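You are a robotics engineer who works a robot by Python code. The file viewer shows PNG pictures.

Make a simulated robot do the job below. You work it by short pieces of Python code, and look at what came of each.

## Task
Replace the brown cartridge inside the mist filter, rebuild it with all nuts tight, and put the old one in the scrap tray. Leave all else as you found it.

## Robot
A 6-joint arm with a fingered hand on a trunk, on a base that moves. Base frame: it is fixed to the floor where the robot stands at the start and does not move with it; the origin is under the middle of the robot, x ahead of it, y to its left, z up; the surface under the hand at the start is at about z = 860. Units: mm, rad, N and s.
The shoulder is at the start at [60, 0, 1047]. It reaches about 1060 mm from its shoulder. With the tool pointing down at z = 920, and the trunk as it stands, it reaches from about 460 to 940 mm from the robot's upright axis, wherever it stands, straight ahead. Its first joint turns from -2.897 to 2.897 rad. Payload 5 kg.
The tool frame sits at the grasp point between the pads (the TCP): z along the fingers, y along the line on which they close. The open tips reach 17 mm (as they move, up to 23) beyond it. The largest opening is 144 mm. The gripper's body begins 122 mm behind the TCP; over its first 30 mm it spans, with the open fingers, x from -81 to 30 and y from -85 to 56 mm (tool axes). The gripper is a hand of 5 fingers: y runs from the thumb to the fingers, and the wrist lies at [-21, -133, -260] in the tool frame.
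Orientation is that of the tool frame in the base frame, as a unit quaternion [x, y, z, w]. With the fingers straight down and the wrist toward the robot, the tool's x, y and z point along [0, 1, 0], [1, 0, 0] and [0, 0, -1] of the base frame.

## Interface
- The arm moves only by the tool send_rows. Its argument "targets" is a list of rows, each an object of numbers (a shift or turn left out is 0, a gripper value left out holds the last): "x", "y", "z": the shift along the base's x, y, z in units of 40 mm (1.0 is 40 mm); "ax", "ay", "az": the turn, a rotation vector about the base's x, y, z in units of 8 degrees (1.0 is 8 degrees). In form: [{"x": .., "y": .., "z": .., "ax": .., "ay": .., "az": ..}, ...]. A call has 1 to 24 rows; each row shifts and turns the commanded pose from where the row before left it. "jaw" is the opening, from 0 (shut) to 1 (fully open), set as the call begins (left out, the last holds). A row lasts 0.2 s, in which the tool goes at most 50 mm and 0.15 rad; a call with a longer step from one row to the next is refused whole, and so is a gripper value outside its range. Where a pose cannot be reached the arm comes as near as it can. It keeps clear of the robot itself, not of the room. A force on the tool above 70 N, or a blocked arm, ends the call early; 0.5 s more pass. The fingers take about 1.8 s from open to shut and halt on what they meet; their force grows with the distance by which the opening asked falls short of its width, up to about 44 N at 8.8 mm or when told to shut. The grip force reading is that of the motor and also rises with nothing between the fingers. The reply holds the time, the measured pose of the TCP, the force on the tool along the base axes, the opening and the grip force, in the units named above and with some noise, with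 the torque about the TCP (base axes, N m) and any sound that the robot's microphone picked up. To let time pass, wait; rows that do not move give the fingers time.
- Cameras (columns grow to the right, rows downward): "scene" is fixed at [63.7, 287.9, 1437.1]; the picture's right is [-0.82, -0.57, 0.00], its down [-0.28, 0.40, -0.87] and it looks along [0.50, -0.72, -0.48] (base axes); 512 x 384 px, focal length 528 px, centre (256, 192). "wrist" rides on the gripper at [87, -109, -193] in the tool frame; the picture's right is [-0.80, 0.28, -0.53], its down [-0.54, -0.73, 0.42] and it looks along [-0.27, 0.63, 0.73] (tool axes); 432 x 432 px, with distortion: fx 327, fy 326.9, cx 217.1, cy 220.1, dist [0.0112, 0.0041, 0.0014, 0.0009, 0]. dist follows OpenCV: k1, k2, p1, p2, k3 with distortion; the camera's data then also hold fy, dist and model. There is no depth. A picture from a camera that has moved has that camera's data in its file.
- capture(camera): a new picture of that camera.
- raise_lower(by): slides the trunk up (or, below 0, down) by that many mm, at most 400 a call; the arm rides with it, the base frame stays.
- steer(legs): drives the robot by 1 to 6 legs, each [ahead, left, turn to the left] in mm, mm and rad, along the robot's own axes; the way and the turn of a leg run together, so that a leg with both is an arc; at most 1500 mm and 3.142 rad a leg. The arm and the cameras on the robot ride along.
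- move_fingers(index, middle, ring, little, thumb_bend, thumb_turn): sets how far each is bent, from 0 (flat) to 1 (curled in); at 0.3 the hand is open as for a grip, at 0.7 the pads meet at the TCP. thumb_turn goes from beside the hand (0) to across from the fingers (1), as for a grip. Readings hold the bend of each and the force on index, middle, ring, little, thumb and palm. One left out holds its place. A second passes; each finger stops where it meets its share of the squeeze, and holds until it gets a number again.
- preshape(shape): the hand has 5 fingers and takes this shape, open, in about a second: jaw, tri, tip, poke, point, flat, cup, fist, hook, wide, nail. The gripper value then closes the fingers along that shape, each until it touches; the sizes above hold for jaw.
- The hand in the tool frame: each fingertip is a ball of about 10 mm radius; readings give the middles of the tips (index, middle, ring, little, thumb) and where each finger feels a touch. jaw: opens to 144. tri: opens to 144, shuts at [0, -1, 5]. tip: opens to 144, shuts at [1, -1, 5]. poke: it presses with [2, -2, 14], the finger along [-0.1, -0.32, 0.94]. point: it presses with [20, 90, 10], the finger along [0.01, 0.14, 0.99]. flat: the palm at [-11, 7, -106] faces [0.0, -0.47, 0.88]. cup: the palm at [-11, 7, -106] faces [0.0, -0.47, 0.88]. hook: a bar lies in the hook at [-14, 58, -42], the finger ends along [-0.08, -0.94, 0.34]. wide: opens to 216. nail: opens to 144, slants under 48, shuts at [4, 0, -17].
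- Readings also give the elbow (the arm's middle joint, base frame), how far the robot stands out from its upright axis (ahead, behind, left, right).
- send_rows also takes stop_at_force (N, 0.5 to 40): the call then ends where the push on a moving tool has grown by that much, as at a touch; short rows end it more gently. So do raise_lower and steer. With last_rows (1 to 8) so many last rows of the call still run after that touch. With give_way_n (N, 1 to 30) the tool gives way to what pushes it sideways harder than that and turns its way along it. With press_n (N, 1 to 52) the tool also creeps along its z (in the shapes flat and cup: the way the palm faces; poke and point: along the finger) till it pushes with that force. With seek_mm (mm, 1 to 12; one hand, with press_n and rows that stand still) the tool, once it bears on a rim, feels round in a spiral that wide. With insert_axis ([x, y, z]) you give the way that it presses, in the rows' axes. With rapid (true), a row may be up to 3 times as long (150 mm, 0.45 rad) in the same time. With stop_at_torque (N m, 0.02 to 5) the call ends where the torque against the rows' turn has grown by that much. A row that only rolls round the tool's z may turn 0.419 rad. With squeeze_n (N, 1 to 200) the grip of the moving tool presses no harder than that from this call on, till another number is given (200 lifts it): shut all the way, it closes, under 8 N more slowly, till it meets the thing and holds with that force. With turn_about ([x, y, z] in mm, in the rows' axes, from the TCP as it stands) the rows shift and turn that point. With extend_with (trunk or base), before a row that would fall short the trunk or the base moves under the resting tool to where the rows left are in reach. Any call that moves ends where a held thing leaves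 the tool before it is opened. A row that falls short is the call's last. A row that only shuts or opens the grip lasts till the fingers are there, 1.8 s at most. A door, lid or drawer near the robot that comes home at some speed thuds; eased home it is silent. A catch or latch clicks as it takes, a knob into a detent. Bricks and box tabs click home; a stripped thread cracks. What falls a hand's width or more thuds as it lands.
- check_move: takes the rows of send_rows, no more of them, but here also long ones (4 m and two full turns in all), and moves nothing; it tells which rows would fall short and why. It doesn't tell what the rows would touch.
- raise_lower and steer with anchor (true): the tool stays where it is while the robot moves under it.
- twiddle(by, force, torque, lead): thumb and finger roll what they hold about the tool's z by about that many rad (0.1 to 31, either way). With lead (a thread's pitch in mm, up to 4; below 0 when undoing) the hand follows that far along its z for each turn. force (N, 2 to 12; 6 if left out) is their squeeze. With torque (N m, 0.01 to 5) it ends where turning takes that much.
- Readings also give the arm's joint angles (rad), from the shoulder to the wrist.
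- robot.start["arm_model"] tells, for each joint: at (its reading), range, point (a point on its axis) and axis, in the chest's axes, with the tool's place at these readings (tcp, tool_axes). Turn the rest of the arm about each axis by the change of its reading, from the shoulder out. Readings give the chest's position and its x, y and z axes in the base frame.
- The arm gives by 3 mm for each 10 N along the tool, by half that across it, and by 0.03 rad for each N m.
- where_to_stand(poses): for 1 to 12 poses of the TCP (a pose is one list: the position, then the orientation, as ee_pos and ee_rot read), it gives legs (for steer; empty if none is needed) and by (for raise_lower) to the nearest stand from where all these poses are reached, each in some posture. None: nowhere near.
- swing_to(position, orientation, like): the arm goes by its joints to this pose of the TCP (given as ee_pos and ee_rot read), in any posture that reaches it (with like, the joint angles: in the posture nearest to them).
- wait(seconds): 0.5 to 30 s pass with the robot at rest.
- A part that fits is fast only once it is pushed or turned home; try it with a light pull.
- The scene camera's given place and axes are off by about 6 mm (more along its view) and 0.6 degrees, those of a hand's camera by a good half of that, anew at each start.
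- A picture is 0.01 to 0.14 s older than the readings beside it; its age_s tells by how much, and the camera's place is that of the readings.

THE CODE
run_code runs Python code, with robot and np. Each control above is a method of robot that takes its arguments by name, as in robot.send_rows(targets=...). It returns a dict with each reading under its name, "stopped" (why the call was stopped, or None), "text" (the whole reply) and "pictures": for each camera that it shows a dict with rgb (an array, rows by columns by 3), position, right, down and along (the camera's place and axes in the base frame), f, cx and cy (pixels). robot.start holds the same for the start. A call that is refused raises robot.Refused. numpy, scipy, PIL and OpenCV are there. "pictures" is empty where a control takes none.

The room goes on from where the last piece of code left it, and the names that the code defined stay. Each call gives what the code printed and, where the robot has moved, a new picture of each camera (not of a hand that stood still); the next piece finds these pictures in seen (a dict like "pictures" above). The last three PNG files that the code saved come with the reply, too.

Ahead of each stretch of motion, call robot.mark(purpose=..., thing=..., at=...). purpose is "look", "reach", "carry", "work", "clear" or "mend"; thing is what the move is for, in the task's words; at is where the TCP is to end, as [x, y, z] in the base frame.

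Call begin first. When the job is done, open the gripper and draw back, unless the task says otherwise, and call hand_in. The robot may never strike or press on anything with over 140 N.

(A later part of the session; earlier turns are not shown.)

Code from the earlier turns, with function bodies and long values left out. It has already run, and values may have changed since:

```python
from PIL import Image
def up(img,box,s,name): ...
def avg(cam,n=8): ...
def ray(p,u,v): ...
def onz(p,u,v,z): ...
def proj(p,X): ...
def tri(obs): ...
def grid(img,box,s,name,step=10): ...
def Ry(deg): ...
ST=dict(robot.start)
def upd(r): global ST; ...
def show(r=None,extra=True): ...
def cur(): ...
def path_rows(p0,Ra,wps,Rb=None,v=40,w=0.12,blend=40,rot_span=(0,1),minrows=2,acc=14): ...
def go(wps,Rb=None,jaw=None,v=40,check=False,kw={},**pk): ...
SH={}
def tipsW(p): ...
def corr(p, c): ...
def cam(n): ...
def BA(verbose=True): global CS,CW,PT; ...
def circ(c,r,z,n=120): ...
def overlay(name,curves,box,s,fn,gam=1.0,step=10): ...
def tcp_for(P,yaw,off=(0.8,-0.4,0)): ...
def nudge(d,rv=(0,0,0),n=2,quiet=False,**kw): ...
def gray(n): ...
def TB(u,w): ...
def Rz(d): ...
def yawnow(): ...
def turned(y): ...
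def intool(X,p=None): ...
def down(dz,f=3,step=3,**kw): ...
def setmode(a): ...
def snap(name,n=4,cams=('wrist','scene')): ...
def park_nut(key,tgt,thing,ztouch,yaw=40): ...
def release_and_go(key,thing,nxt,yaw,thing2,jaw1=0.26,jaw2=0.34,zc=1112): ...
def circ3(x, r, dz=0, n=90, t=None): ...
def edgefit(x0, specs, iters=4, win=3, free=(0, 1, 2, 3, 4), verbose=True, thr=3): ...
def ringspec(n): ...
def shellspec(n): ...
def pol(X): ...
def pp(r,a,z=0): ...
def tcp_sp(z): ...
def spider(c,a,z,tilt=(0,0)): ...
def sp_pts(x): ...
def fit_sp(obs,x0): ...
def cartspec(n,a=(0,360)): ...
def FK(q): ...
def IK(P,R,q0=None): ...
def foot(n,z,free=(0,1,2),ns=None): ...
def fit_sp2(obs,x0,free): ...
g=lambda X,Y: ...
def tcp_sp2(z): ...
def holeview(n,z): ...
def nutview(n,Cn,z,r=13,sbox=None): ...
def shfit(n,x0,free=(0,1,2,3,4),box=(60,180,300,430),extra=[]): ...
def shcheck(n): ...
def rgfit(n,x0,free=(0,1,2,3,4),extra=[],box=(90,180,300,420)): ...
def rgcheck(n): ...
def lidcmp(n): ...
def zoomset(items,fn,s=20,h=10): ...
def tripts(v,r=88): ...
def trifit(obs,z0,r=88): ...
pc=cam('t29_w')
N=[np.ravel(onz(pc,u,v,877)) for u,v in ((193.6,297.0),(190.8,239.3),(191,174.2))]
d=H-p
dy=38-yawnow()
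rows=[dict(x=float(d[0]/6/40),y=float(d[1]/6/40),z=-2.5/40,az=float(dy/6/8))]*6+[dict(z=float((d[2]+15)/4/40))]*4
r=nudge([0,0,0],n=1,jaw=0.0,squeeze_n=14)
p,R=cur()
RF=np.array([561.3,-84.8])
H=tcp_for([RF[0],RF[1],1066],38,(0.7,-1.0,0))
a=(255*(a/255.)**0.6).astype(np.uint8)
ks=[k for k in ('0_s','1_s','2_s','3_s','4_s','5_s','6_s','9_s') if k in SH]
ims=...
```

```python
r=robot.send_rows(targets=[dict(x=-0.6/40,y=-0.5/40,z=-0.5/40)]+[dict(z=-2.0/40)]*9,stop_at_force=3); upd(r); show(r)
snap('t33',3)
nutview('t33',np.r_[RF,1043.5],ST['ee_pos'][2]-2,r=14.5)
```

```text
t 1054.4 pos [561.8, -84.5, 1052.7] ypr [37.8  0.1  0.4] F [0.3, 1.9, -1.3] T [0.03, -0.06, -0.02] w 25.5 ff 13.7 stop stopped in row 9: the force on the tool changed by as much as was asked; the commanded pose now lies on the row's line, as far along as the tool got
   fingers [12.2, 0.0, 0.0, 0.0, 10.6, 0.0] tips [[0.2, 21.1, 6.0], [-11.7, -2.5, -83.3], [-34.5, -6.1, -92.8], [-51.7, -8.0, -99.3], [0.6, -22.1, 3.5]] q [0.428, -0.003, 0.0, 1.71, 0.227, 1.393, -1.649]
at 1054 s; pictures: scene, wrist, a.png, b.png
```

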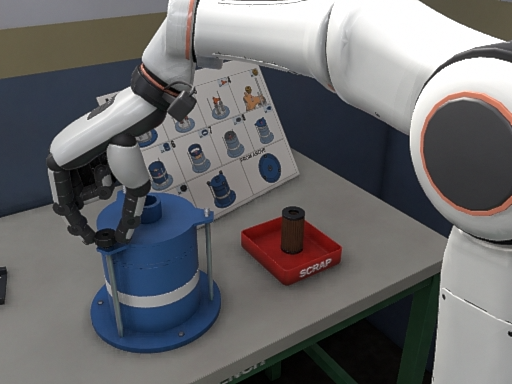

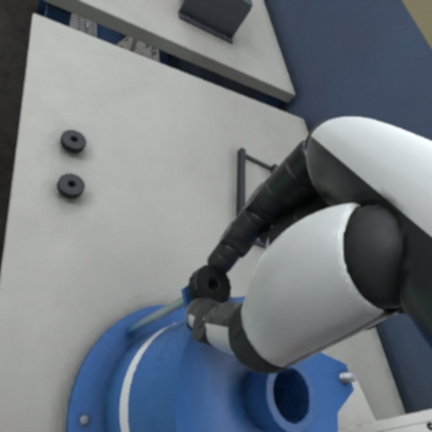

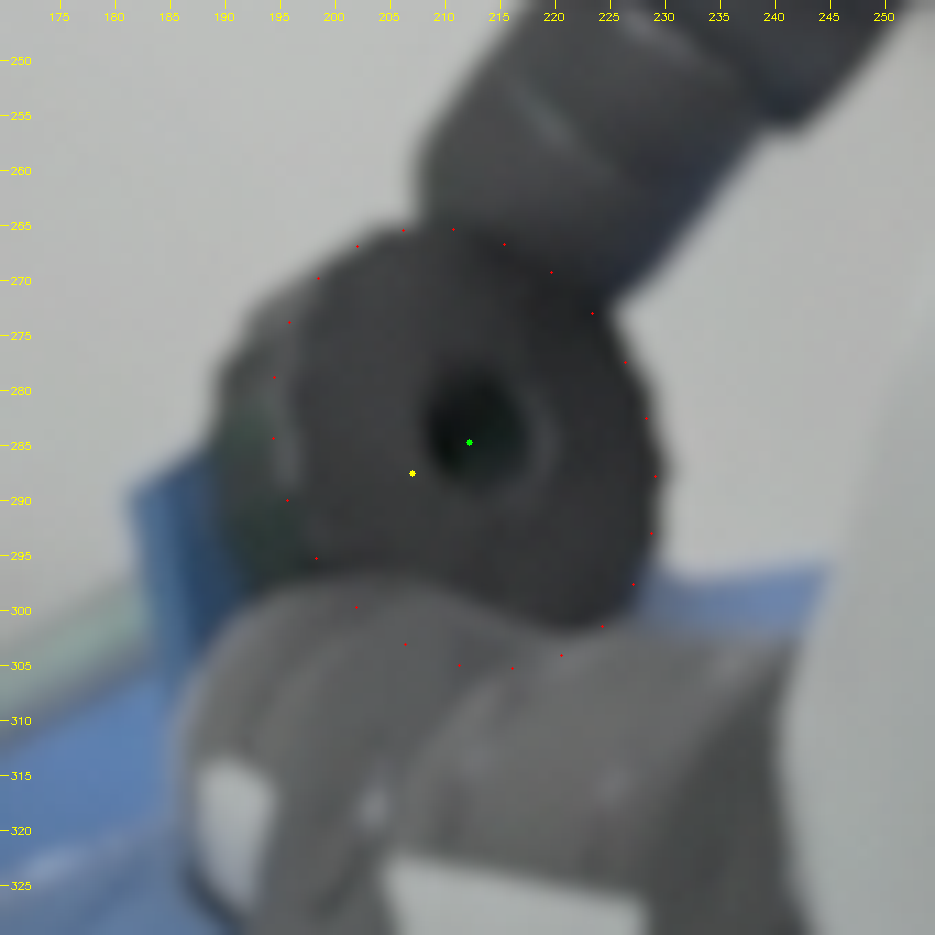

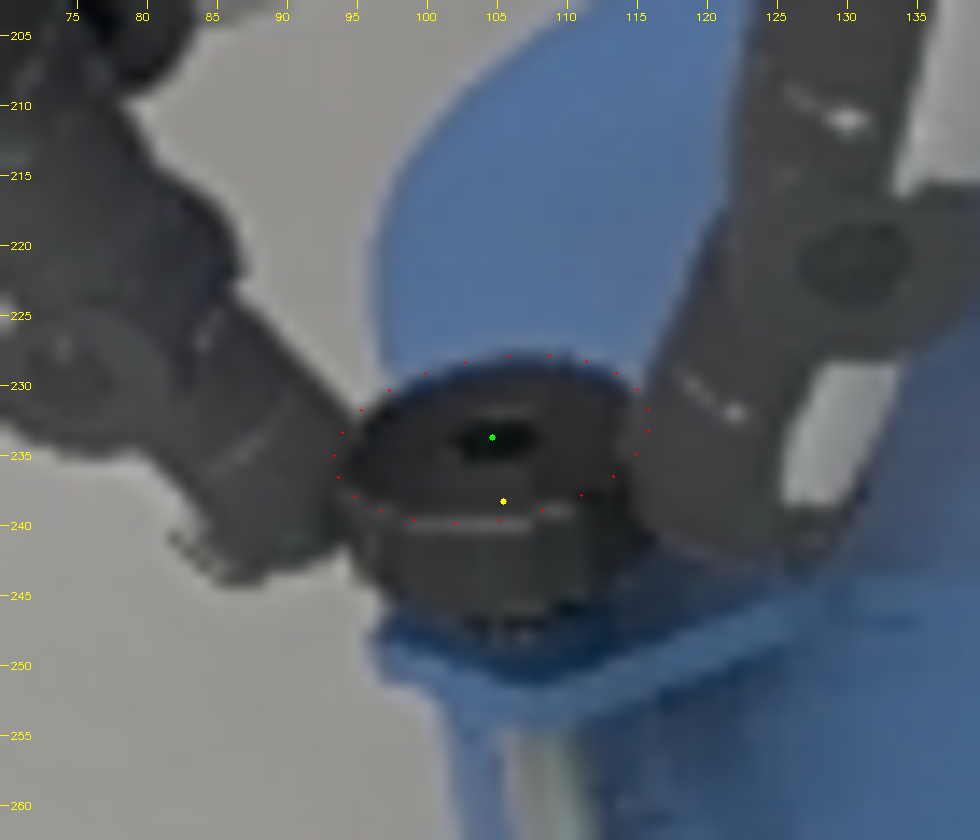

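```python
p,R=cur()
robot.mark(purpose='work',thing='first black nut',at=[float(p[0]),float(p[1]),1049.0])
r=nudge([0,0,0],rv=(0,0,-36),n=6,press_n=3,stop_at_torque=0.25)
r=upd(robot.twiddle(by=31,lead=0.8,force=8,torque=0.15)); show(r); print(r['text'][-520:])
snap('t34',3)
nutview('t34',np.r_[RF,1043.5],1046.6,r=14.5)
```

```text
t 1056.0 pos [561.5, -85.6, 1053.0] ypr [ 1.6 -0.2  0.4] F [-0.2, 1.9, 1.5] T [0.02, -0.04, 0.05] w 26.1 ff 14.1 stop None
   fingers [11.9, 0.1, 0.0, 0.1, 12.2, 0.0] tips [[0.2, 21.1, 6.0], [-11.7, -2.5, -83.3], [-34.5, -6.1, -92.8], [-51.7, -8.0, -99.3], [0.3, -22.6, 3.5]] q [0.297, -0.187, 0.0, 1.899, 0.019, 0.963, -0.705]
t 1116.8 pos [562.6, -85.3, 1050.3] ypr [-46.5  -0.4   0.2] F [-0.4, 0.0, -0.5] T [0.01, -0.01, -0.01] w 36.1 ff 0.0 stop the twist at the wrist rose to the torque asked for
   fingers [0.0, 0.0, 0.0, 0.0, 0.0, 0.0] tips [[0.8, 28.8, 5.8], [-11.9, -6.3, -70.0], [-35.2, -9.6, -81.4], [-52.6, -11.1, -93.1], [-0.9, -29.1, 4.2]] q [0.01, -0.164, 0.0, 1.885, -0.857, 1.176, 0.677]
, 5.8], [-11.9, -6.3, -70.0], [-35.2, -9.6, -81.4], [-52.6, -11.1, -93.1], [-0.9, -29.1, 4.2]]
joint angles: [0.01, -0.164, 0.0, 1.885, -0.857, 1.176, 0.677]
elbow: [42.7, 1.9, 1335.1]
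trunk travel left (down, up): [-385.0, 205.0]
robot x, y, heading: [-2.3, -0.9, 0.001]
stands out: [621.0, 319.0, 319.0, 319.0]
chest position: [0.6, 1.3, 976.1]
chest axes: [[1.0, 0.0, -0.0005], [0.0, 1.0, -0.0003], [0.0005, 0.0003, 1.0]]
fingers rolled: 16.912
strokes: 24
stopped: the twist at the wrist rose to the torque asked for
at 1117 s; pictures: scene, wrist, a.png, b.png
```

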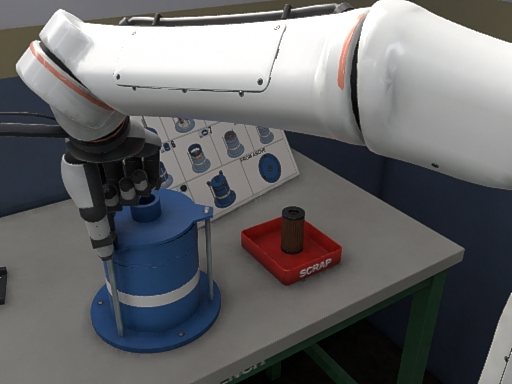

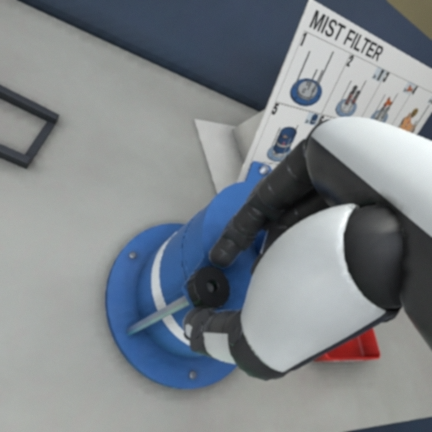

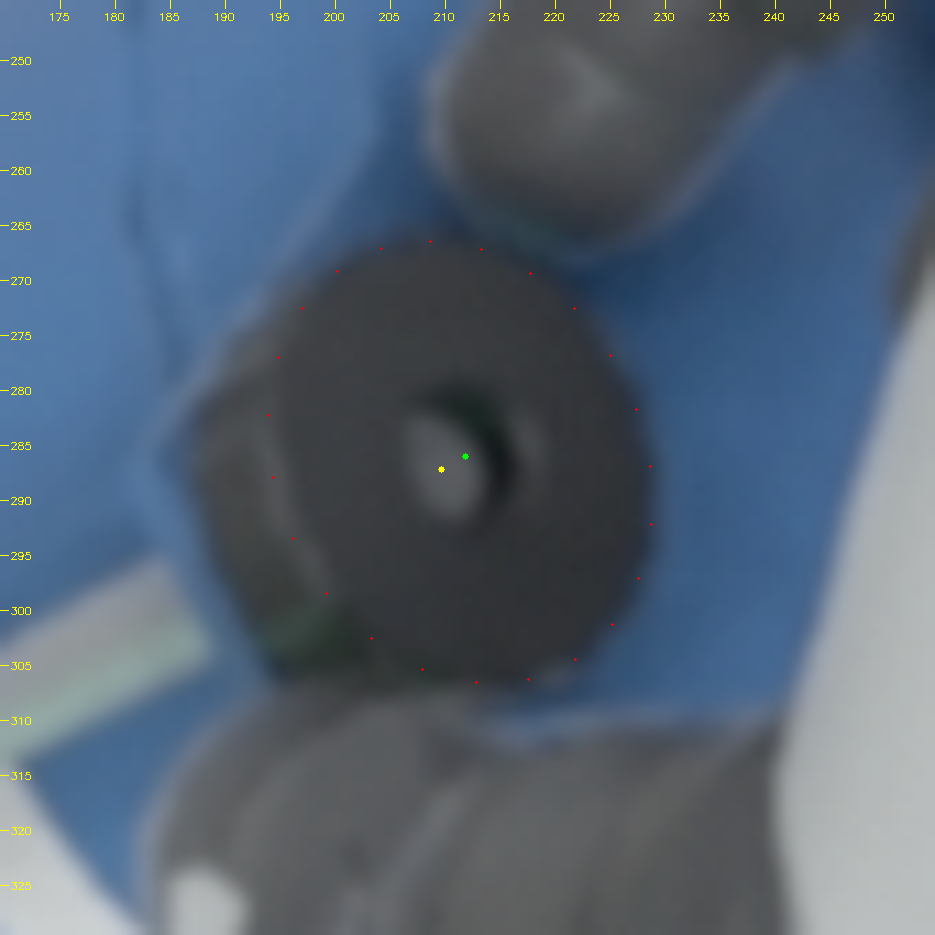

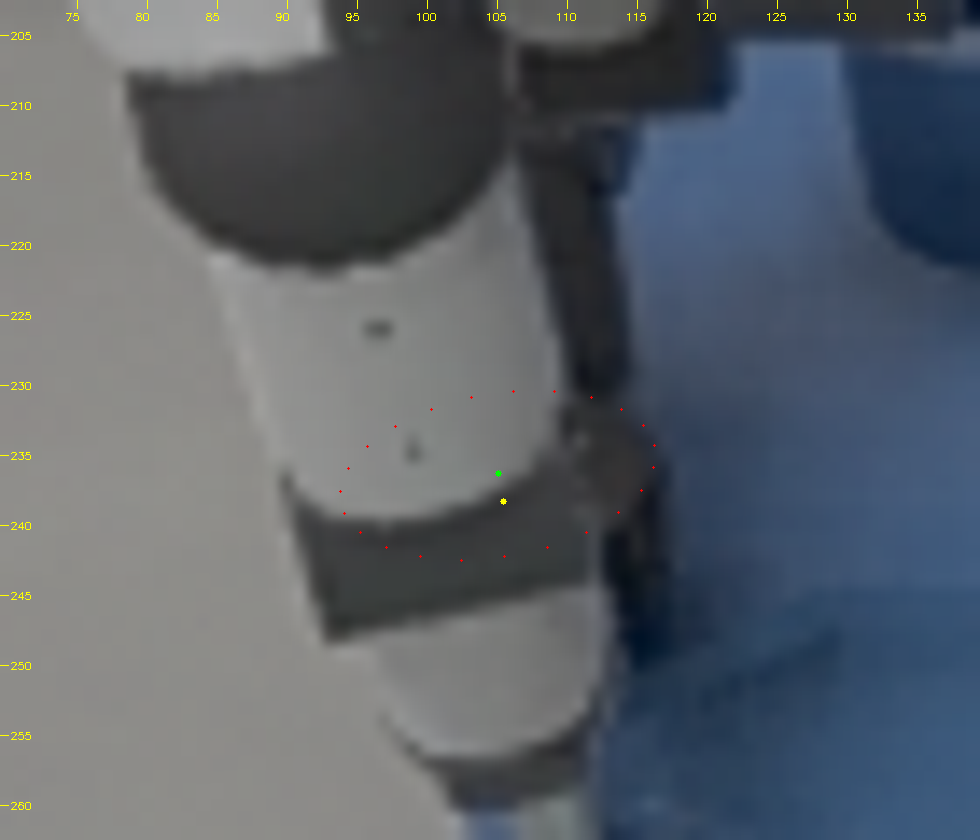

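```python
print(robot.check_move(targets=[dict(az=-1.0)]*6)['text'][:300])
def tighten(Cn,maxdeg=45,tq=0.4):
    r=nudge([0,0,0],n=2,jaw=0.0,squeeze_n=28,quiet=True)
    r=nudge([0,0,0],n=2)
    p,R=cur(); ta=np.r_[Cn[:2],p[2]]-p
    y0=yawnow()
    r=nudge([0,0,0],rv=(0,0,-maxdeg),n=int(maxdeg/2.5),stop_at_torque=tq,turn_about=[float(a) for a in ta])
    print('turned',yawnow()-y0, [l for l in r['text'].split('\n') if 'sound' in l or 'heard' in l]); return r
r=tighten(RF)
snap('t35',3,('wrist',))
a=np.hstack([SH[k]['rgb'][240:330,165:255] for k in ('3_w','t34_w','t35_w')]); a=(255*(a/255.)**0.6).astype(np.uint8)
Image.fromarray(a).resize((1890,630),Image.LANCZOS).save('c.png')
```

```text
every row is in reach
fingertips at the last pose, as now bent (base frame): [[561.0, -113.0, 1043.0], [549.0, -78.0, 1117.0], [527.0, -72.0, 1129.0], [511.0, -70.0, 1137.0], [564.0, -56.0, 1045.0]]
t 1119.5 pos [560.7, -86.6, 1048.2] ypr [-46.4  -0.3   0.1] F [-2.8, -2.2, 0.0] T [-0.06, 0.01, 0.06] w 22.0 ff 27.4 stop None
   fingers [24.8, 0.0, 0.1, 0.1, 26.3, 0.0] tips [[6.9, 20.0, 6.1], [-11.7, -2.9, -83.0], [-35.8, -6.7, -91.8], [-51.7, -8.3, -100.7], [-1.6, -23.1, 4.3]] q [0.012, -0.164, 0.0, 1.885, -0.857, 1.175, 0.675]
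t 1124.1 pos [568.9, -91.8, 1049.8] ypr [-91.5  -1.   -0.6] F [26.4, -13.0, 0.6] T [-0.02, -0.14, 0.1] w 11.8 ff 27.6 stop None
   fingers [26.8, 0.1, 0.0, 0.0, 17.5, 0.0] tips [[2.5, 11.6, 4.0], [-11.9, -3.0, -84.4], [-36.2, -6.2, -93.5], [-51.7, -8.3, -100.7], [14.9, 3.8, -4.3]] q [-0.096, 0.096, 0.0, 1.604, -1.237, 1.848, 1.173]
turned -45.07672729094653 []
at 1124 s; pictures: scene, wrist, c.png
```

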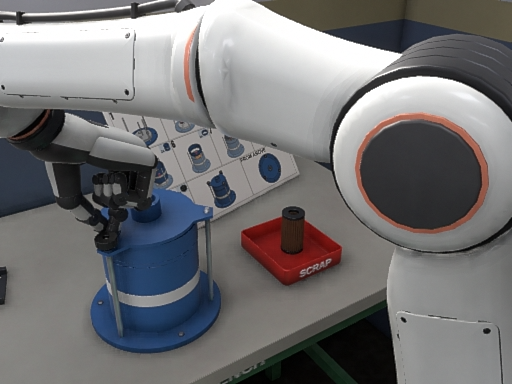

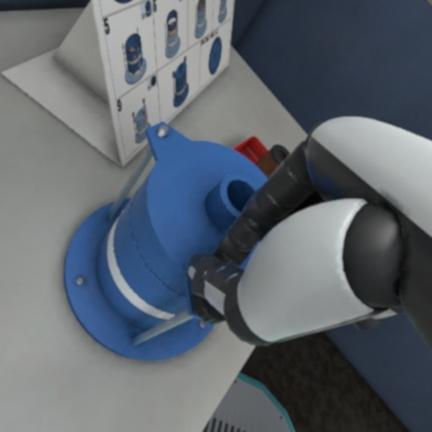

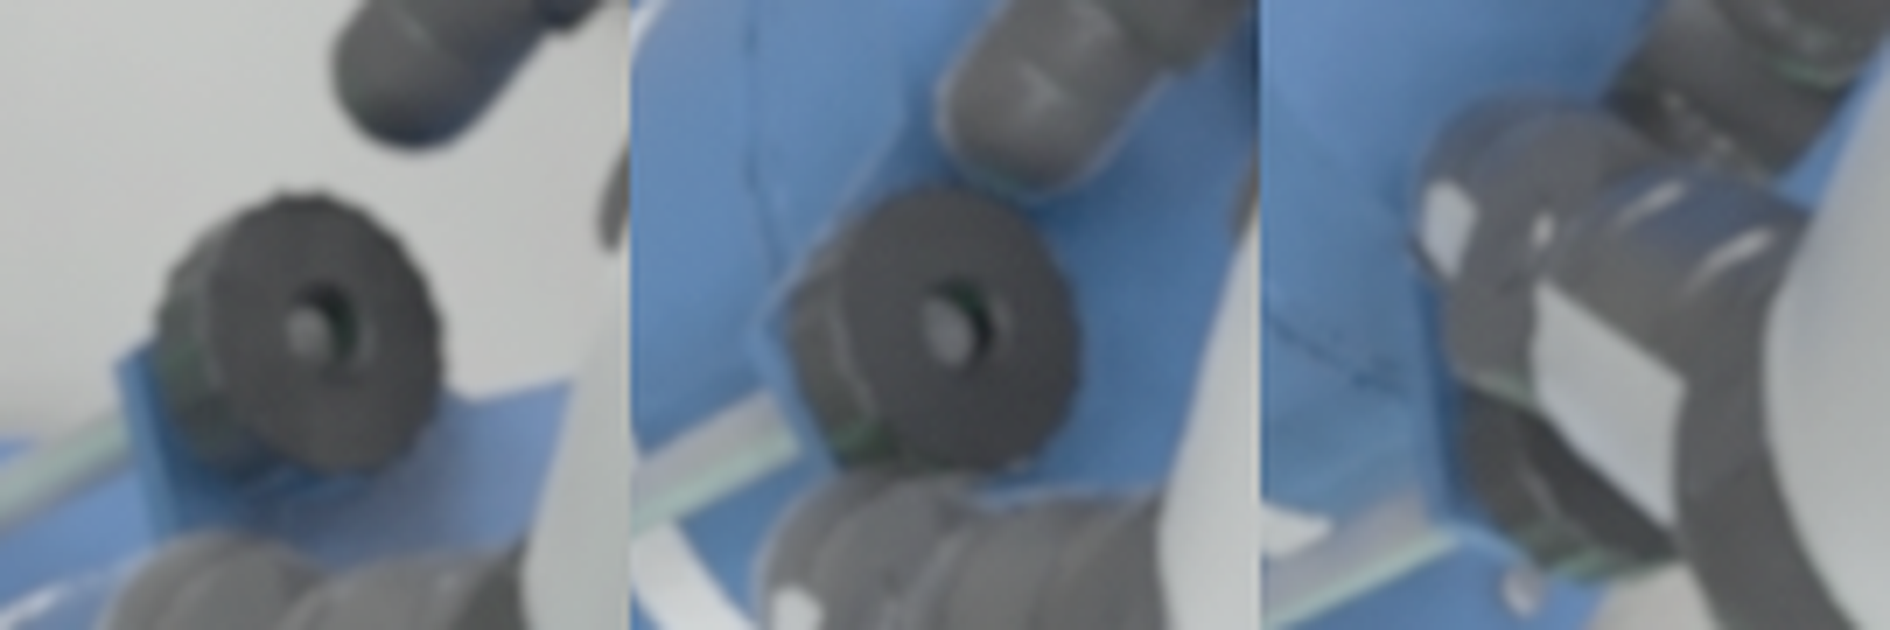

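```python
robot.mark(purpose='mend',thing='first black nut',at=[562.0,-85.0,1049.5])
r=nudge([11,-5.5,2],n=3,squeeze_n=8)
snap('t36',2)
```

```text
t 1125.1 pos [572.8, -92.5, 1052.4] ypr [-91.9  -0.5  -0.2] F [3.4, -6.7, 0.1] T [0.0, 0.0, -0.04] w 9.7 ff 0.1 stop None
   fingers [0.0, 0.0, 0.0, 0.0, 0.0, 0.0] tips [[1.2, 11.6, 4.9], [-11.8, -4.5, -84.8], [-35.7, -6.7, -92.4], [-51.7, -8.3, -100.7], [12.0, 1.0, -1.4]] q [-0.087, 0.124, 0.0, 1.567, -1.241, 1.871, 1.148]
at 1125 s; pictures: scene, wrist
```

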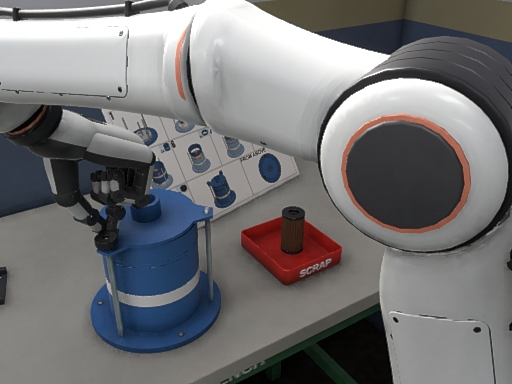

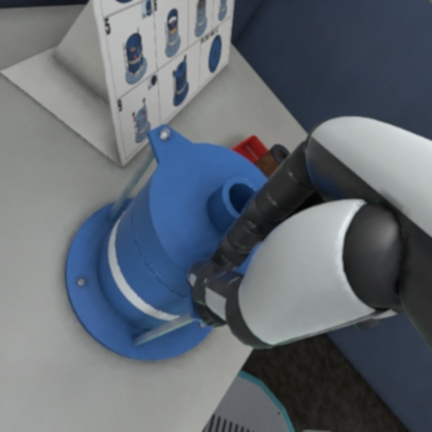

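```python
r=nudge([1.5,-3,22],n=3)
H=tcp_for([RF[0],RF[1],1068],5,(0.5,-0.6,0))
p,R=cur()
go([[p[0],p[1],1078],[H[0],H[1],1078],H],5,jaw=0.29,v=10,blend=8,rot_span=(0,0.95))
snap('t37',4)
nutview('t37',np.r_[RF,1043.5],1046.6,r=14.5)
a=np.hstack([SH[k]['rgb'][165:275,85:225] for k in ('0_s','t37_s')]); Image.fromarray(a).resize((1960,770),Image.LANCZOS).save('c.png')
```

```text
t 1125.8 pos [577.0, -92.0, 1055.2] ypr [-92.   -0.9  -0.4] F [6.8, -0.9, 4.1] T [0.05, -0.04, -0.04] w 6.3 ff 9.5 stop stopped in row 2: the held thing left the tool; the commanded pose is now the measured one
   fingers [0.0, 0.0, 0.0, 0.1, 0.1, 0.0] tips [[1.2, 11.6, 4.9], [-11.8, -5.6, -70.5], [-34.8, -10.5, -82.0], [-50.8, -11.4, -90.9], [8.5, -3.3, 1.5]] q [-0.086, 0.129, 0.0, 1.55, -1.244, 1.874, 1.145]
t 1129.6 pos [558.6, -84.7, 1068.9] ypr [ 4.9  0.1 -0.4] F [-0.3, 0.5, -0.7] T [0.02, 0.01, 0.02] w 42.0 ff 0.1 stop None
   fingers [0.1, 0.0, 0.0, 0.0, 0.0, 0.1] tips [[0.0, 31.1, 5.8], [-13.5, -5.5, -66.9], [-34.5, -9.2, -79.3], [-51.6, -11.9, -87.1], [0.4, -32.8, 4.1]] q [0.304, -0.185, 0.0, 1.855, 0.014, 1.035, -0.785]
at 1130 s; pictures: scene, wrist, a.png, b.png, c.png
```

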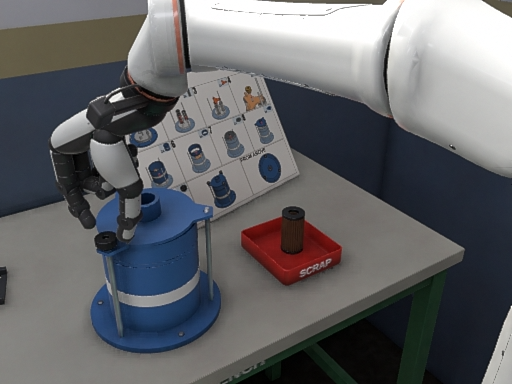

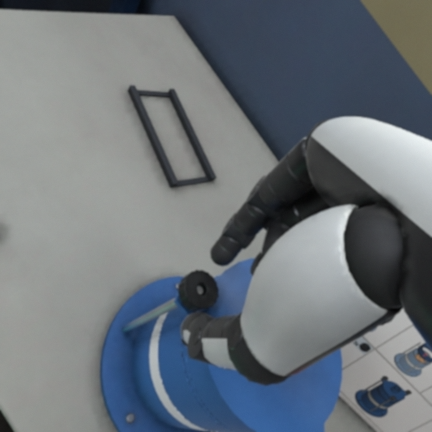

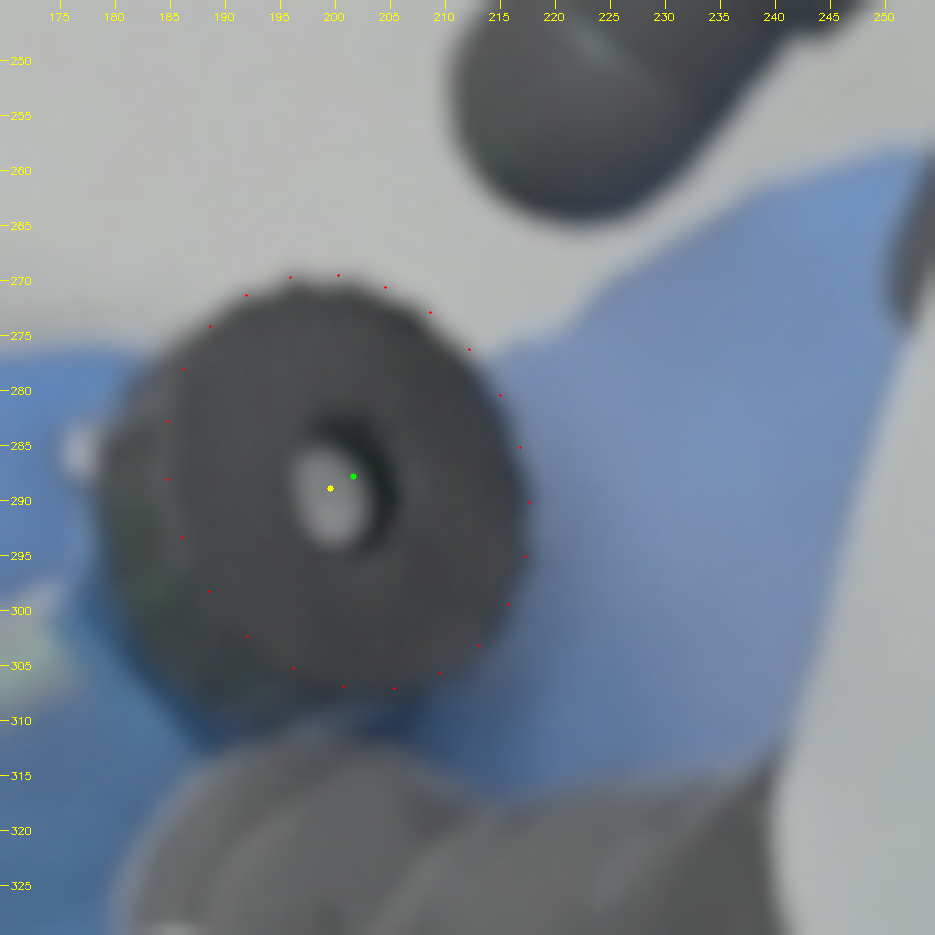

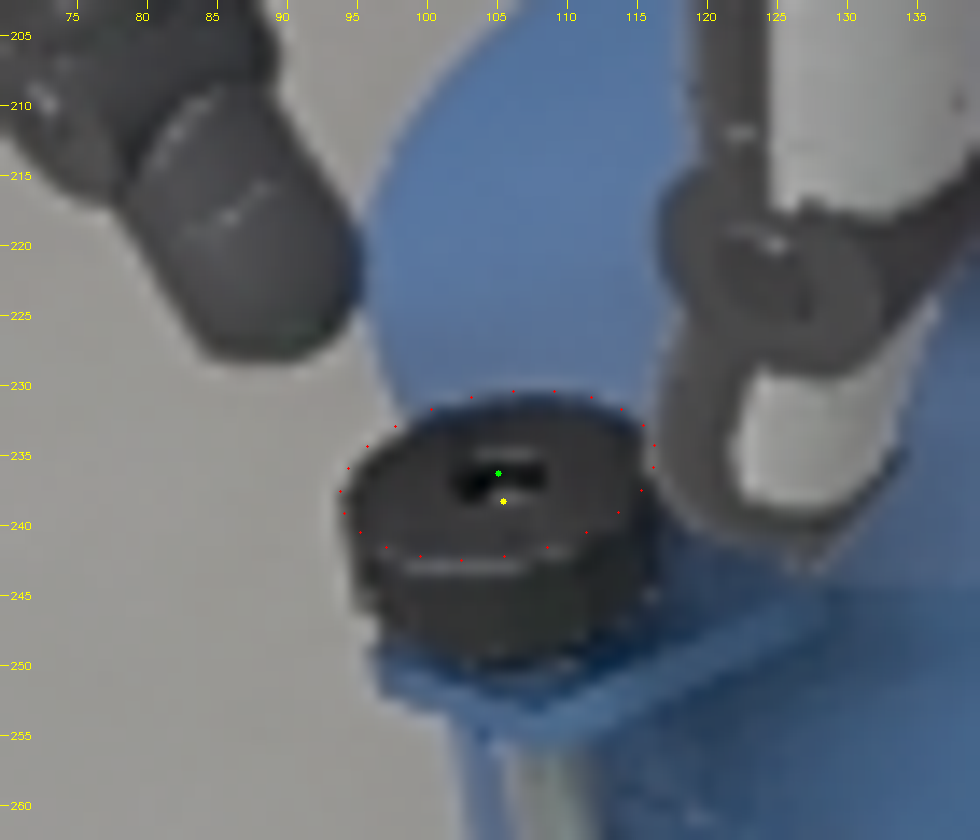

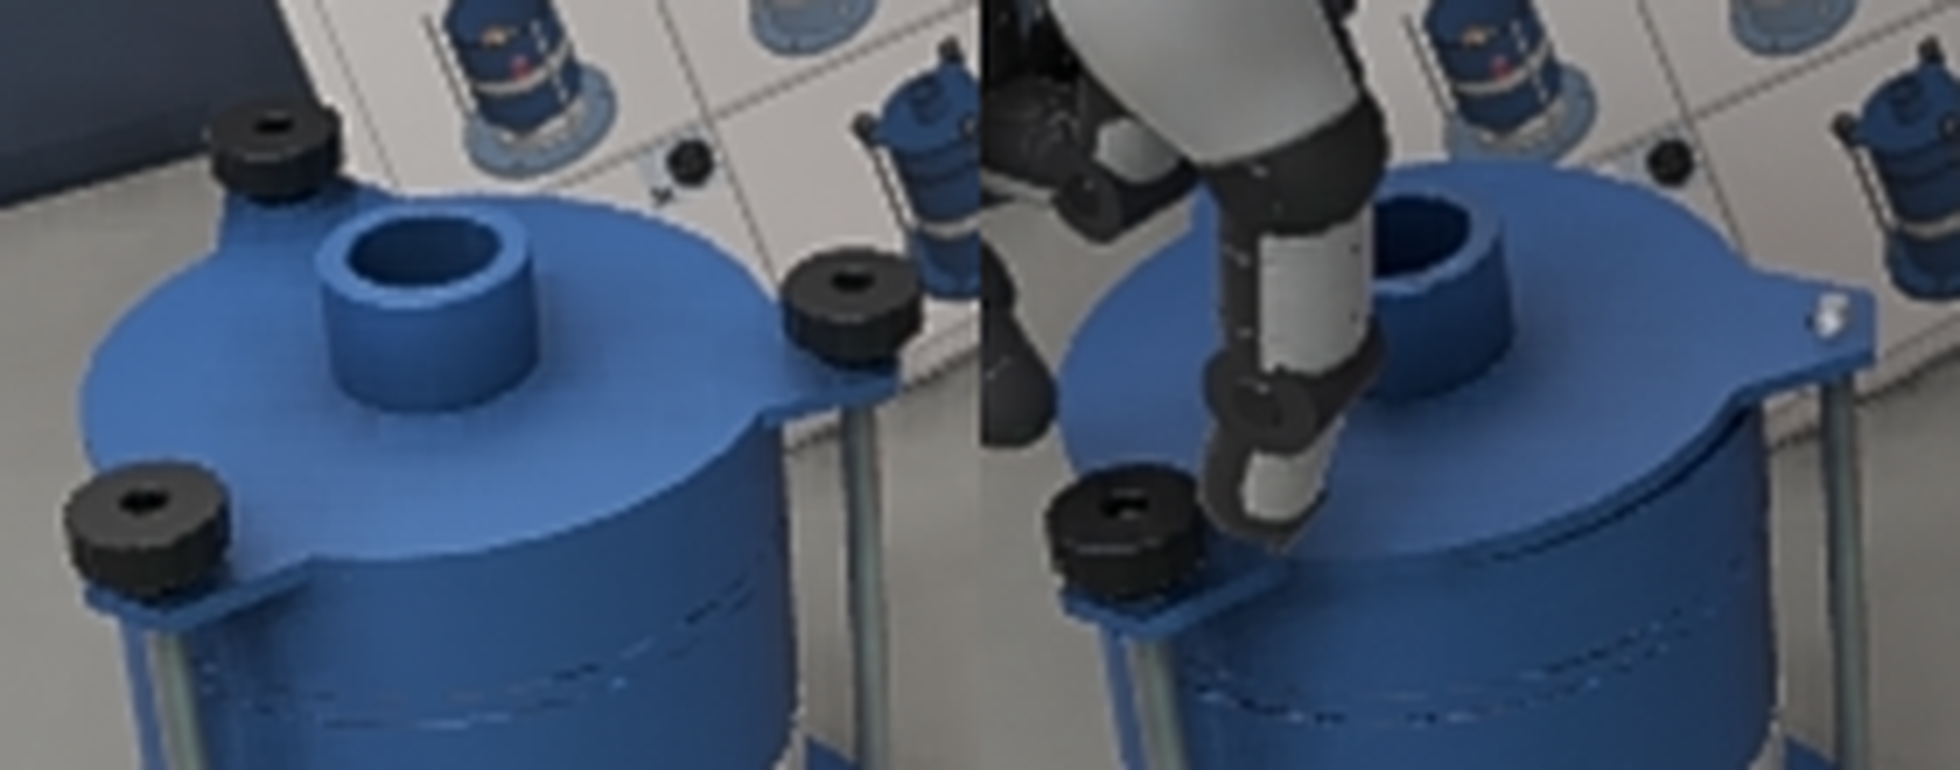

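```python
r=robot.send_rows(targets=[dict(x=1.3/40,y=-0.2/40,z=-5/40),dict(x=1.0/40,y=-0.2/40,z=-6/40),dict(z=-5/40),dict(z=-3/40)],squeeze_n=14); upd(r); show(r)
print(intool(np.r_[RF,1045.7]))
r=upd(robot.twiddle(by=-3.2,lead=-1.25,force=10,torque=0.6)); show(r); print(r['text'][-200:])
snap('t38',4)
nutview('t38',np.r_[RF,1043.5],1046.6,r=14.5)
a=np.hstack([SH[k]['rgb'][165:275,85:225] for k in ('t28_s','t38_s')]); Image.fromarray(a).resize((1960,770),Image.LANCZOS).save('c.png')
```

```text
t 1130.8 pos [560.5, -86.0, 1047.4] ypr [ 4.8  0.3 -0.5] F [0.3, 0.2, -0.5] T [0.02, 0.0, -0.02] w 42.0 ff 0.0 stop None
   fingers [0.1, 0.0, 0.0, 0.0, 0.0, 0.0] tips [[0.0, 31.1, 5.8], [-13.5, -5.5, -66.9], [-34.5, -9.2, -79.3], [-51.6, -11.9, -87.1], [0.4, -32.8, 4.1]] q [0.305, -0.176, 0.0, 1.895, 0.044, 0.979, -0.789]
[1.1 0.9 1.7]
t 1152.9 pos [563.0, -82.8, 1049.6] ypr [66.9 -0.4 -0.5] F [-0.6, 0.3, 0.4] T [0.01, 0.01, 0.02] w 36.2 ff 0.0 stop None
   fingers [0.1, 0.1, 0.1, 0.0, 0.0, 0.1] tips [[-0.2, 28.3, 6.4], [-11.6, -5.5, -68.5], [-34.5, -9.2, -79.3], [-50.7, -11.1, -88.3], [0.9, -29.5, 3.6]] q [0.426, 0.178, 0.0, 1.503, 0.082, 1.798, -2.222]
 [-2.3, -0.9, 0.001]
stands out: [656.0, 319.0, 319.0, 319.0]
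chest position: [1.1, 0.1, 975.0]
chest axes: [[1.0, 0.0, -0.0009], [0.0, 1.0, 0.0], [0.0009, 0.0, 1.0]]
fingers rolled: -3.194
strokes: 2
at 1153 s; pictures: scene, wrist, a.png, b.png, c.png
```

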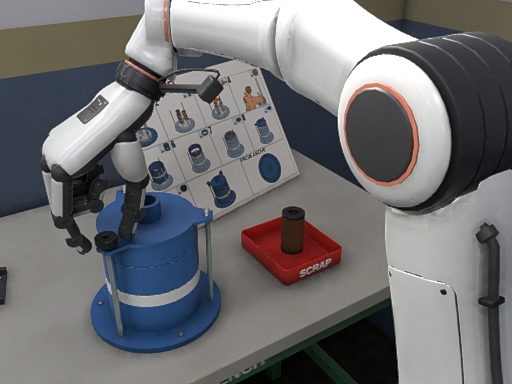

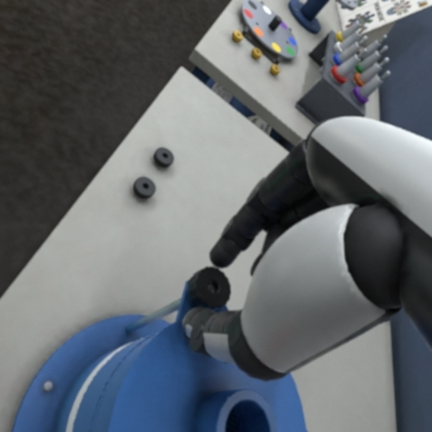

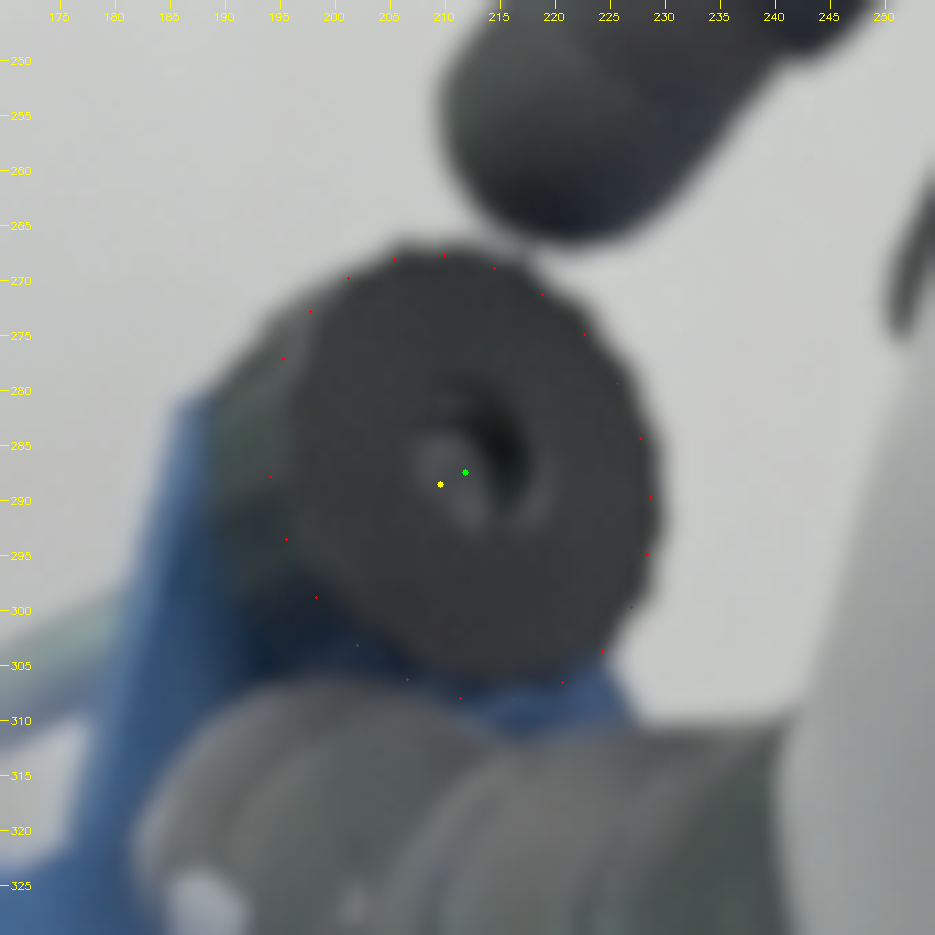

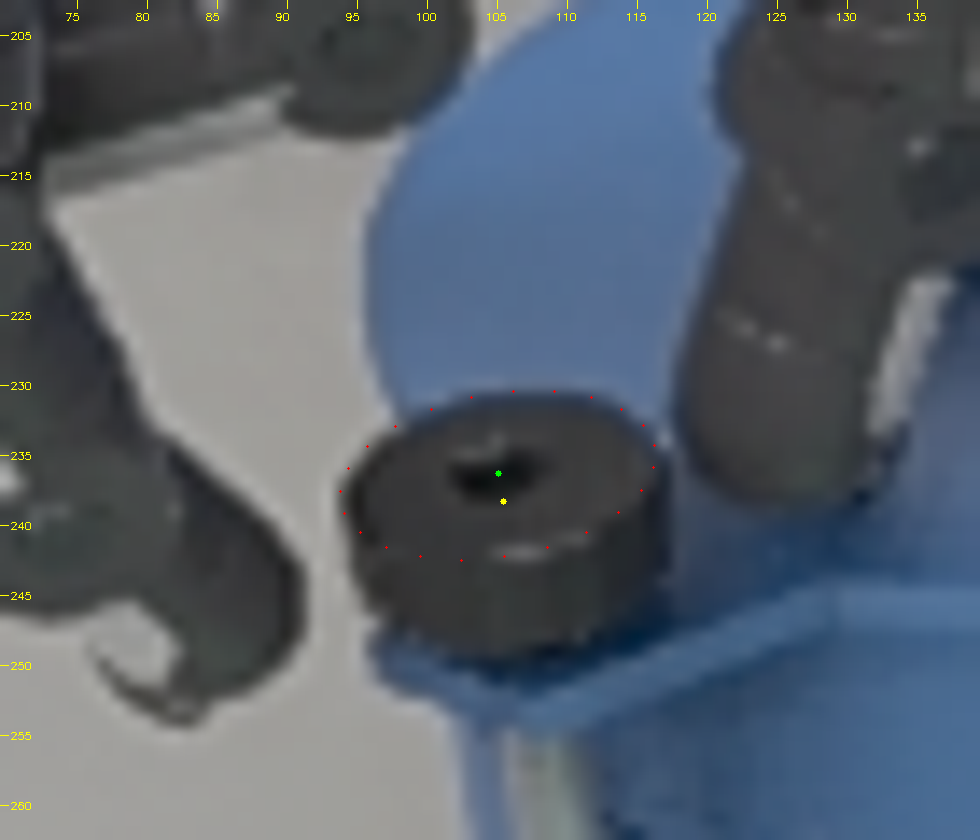

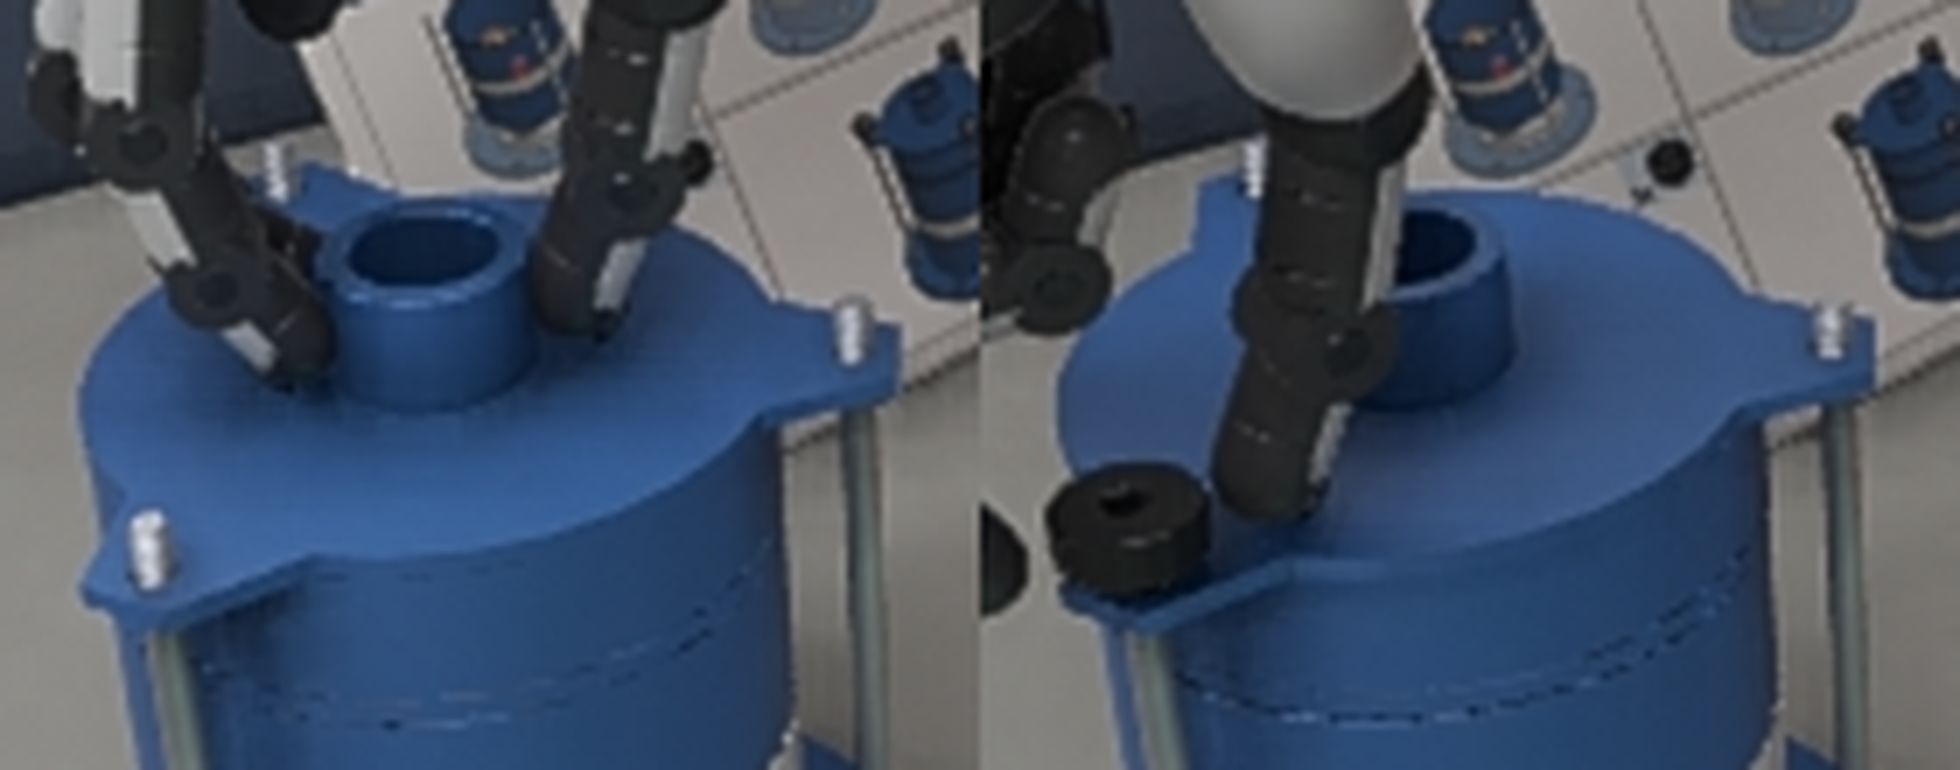

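```python
r=upd(robot.twiddle(by=-1.8,force=8)); show(r); print(r['text'][-120:])
snap('t39',5)
nutview('t39',np.r_[RF,1043.5],1046.6,r=14.5)
a=np.hstack([SH[k]['rgb'][165:285,85:225] for k in ('t28_s','t39_s')]); Image.fromarray(a).resize((1960,840),Image.LANCZOS).save('c.png')
```

```text
t 1164.1 pos [563.5, -82.8, 1049.5] ypr [66.9 -0.4 -0.5] F [-0.3, 0.0, 0.9] T [0.0, -0.02, -0.03] w 34.6 ff 0.1 stop None
   fingers [0.0, 0.0, 0.1, 0.0, 0.0, 0.1] tips [[1.6, 24.1, 5.6], [-11.7, -3.4, -73.0], [-34.7, -9.0, -83.3], [-52.2, -9.2, -91.6], [0.1, -28.5, 4.0]] q [0.426, 0.18, 0.0, 1.501, 0.082, 1.798, -2.22]
1.1, 0.1, 975.0]
chest axes: [[1.0, 0.0, -0.0009], [0.0, 1.0, 0.0], [0.0009, 0.0, 1.0]]
fingers rolled: -1.78
strokes: 4
at 1164 s; pictures: scene, wrist, a.png, b.png, c.png
```

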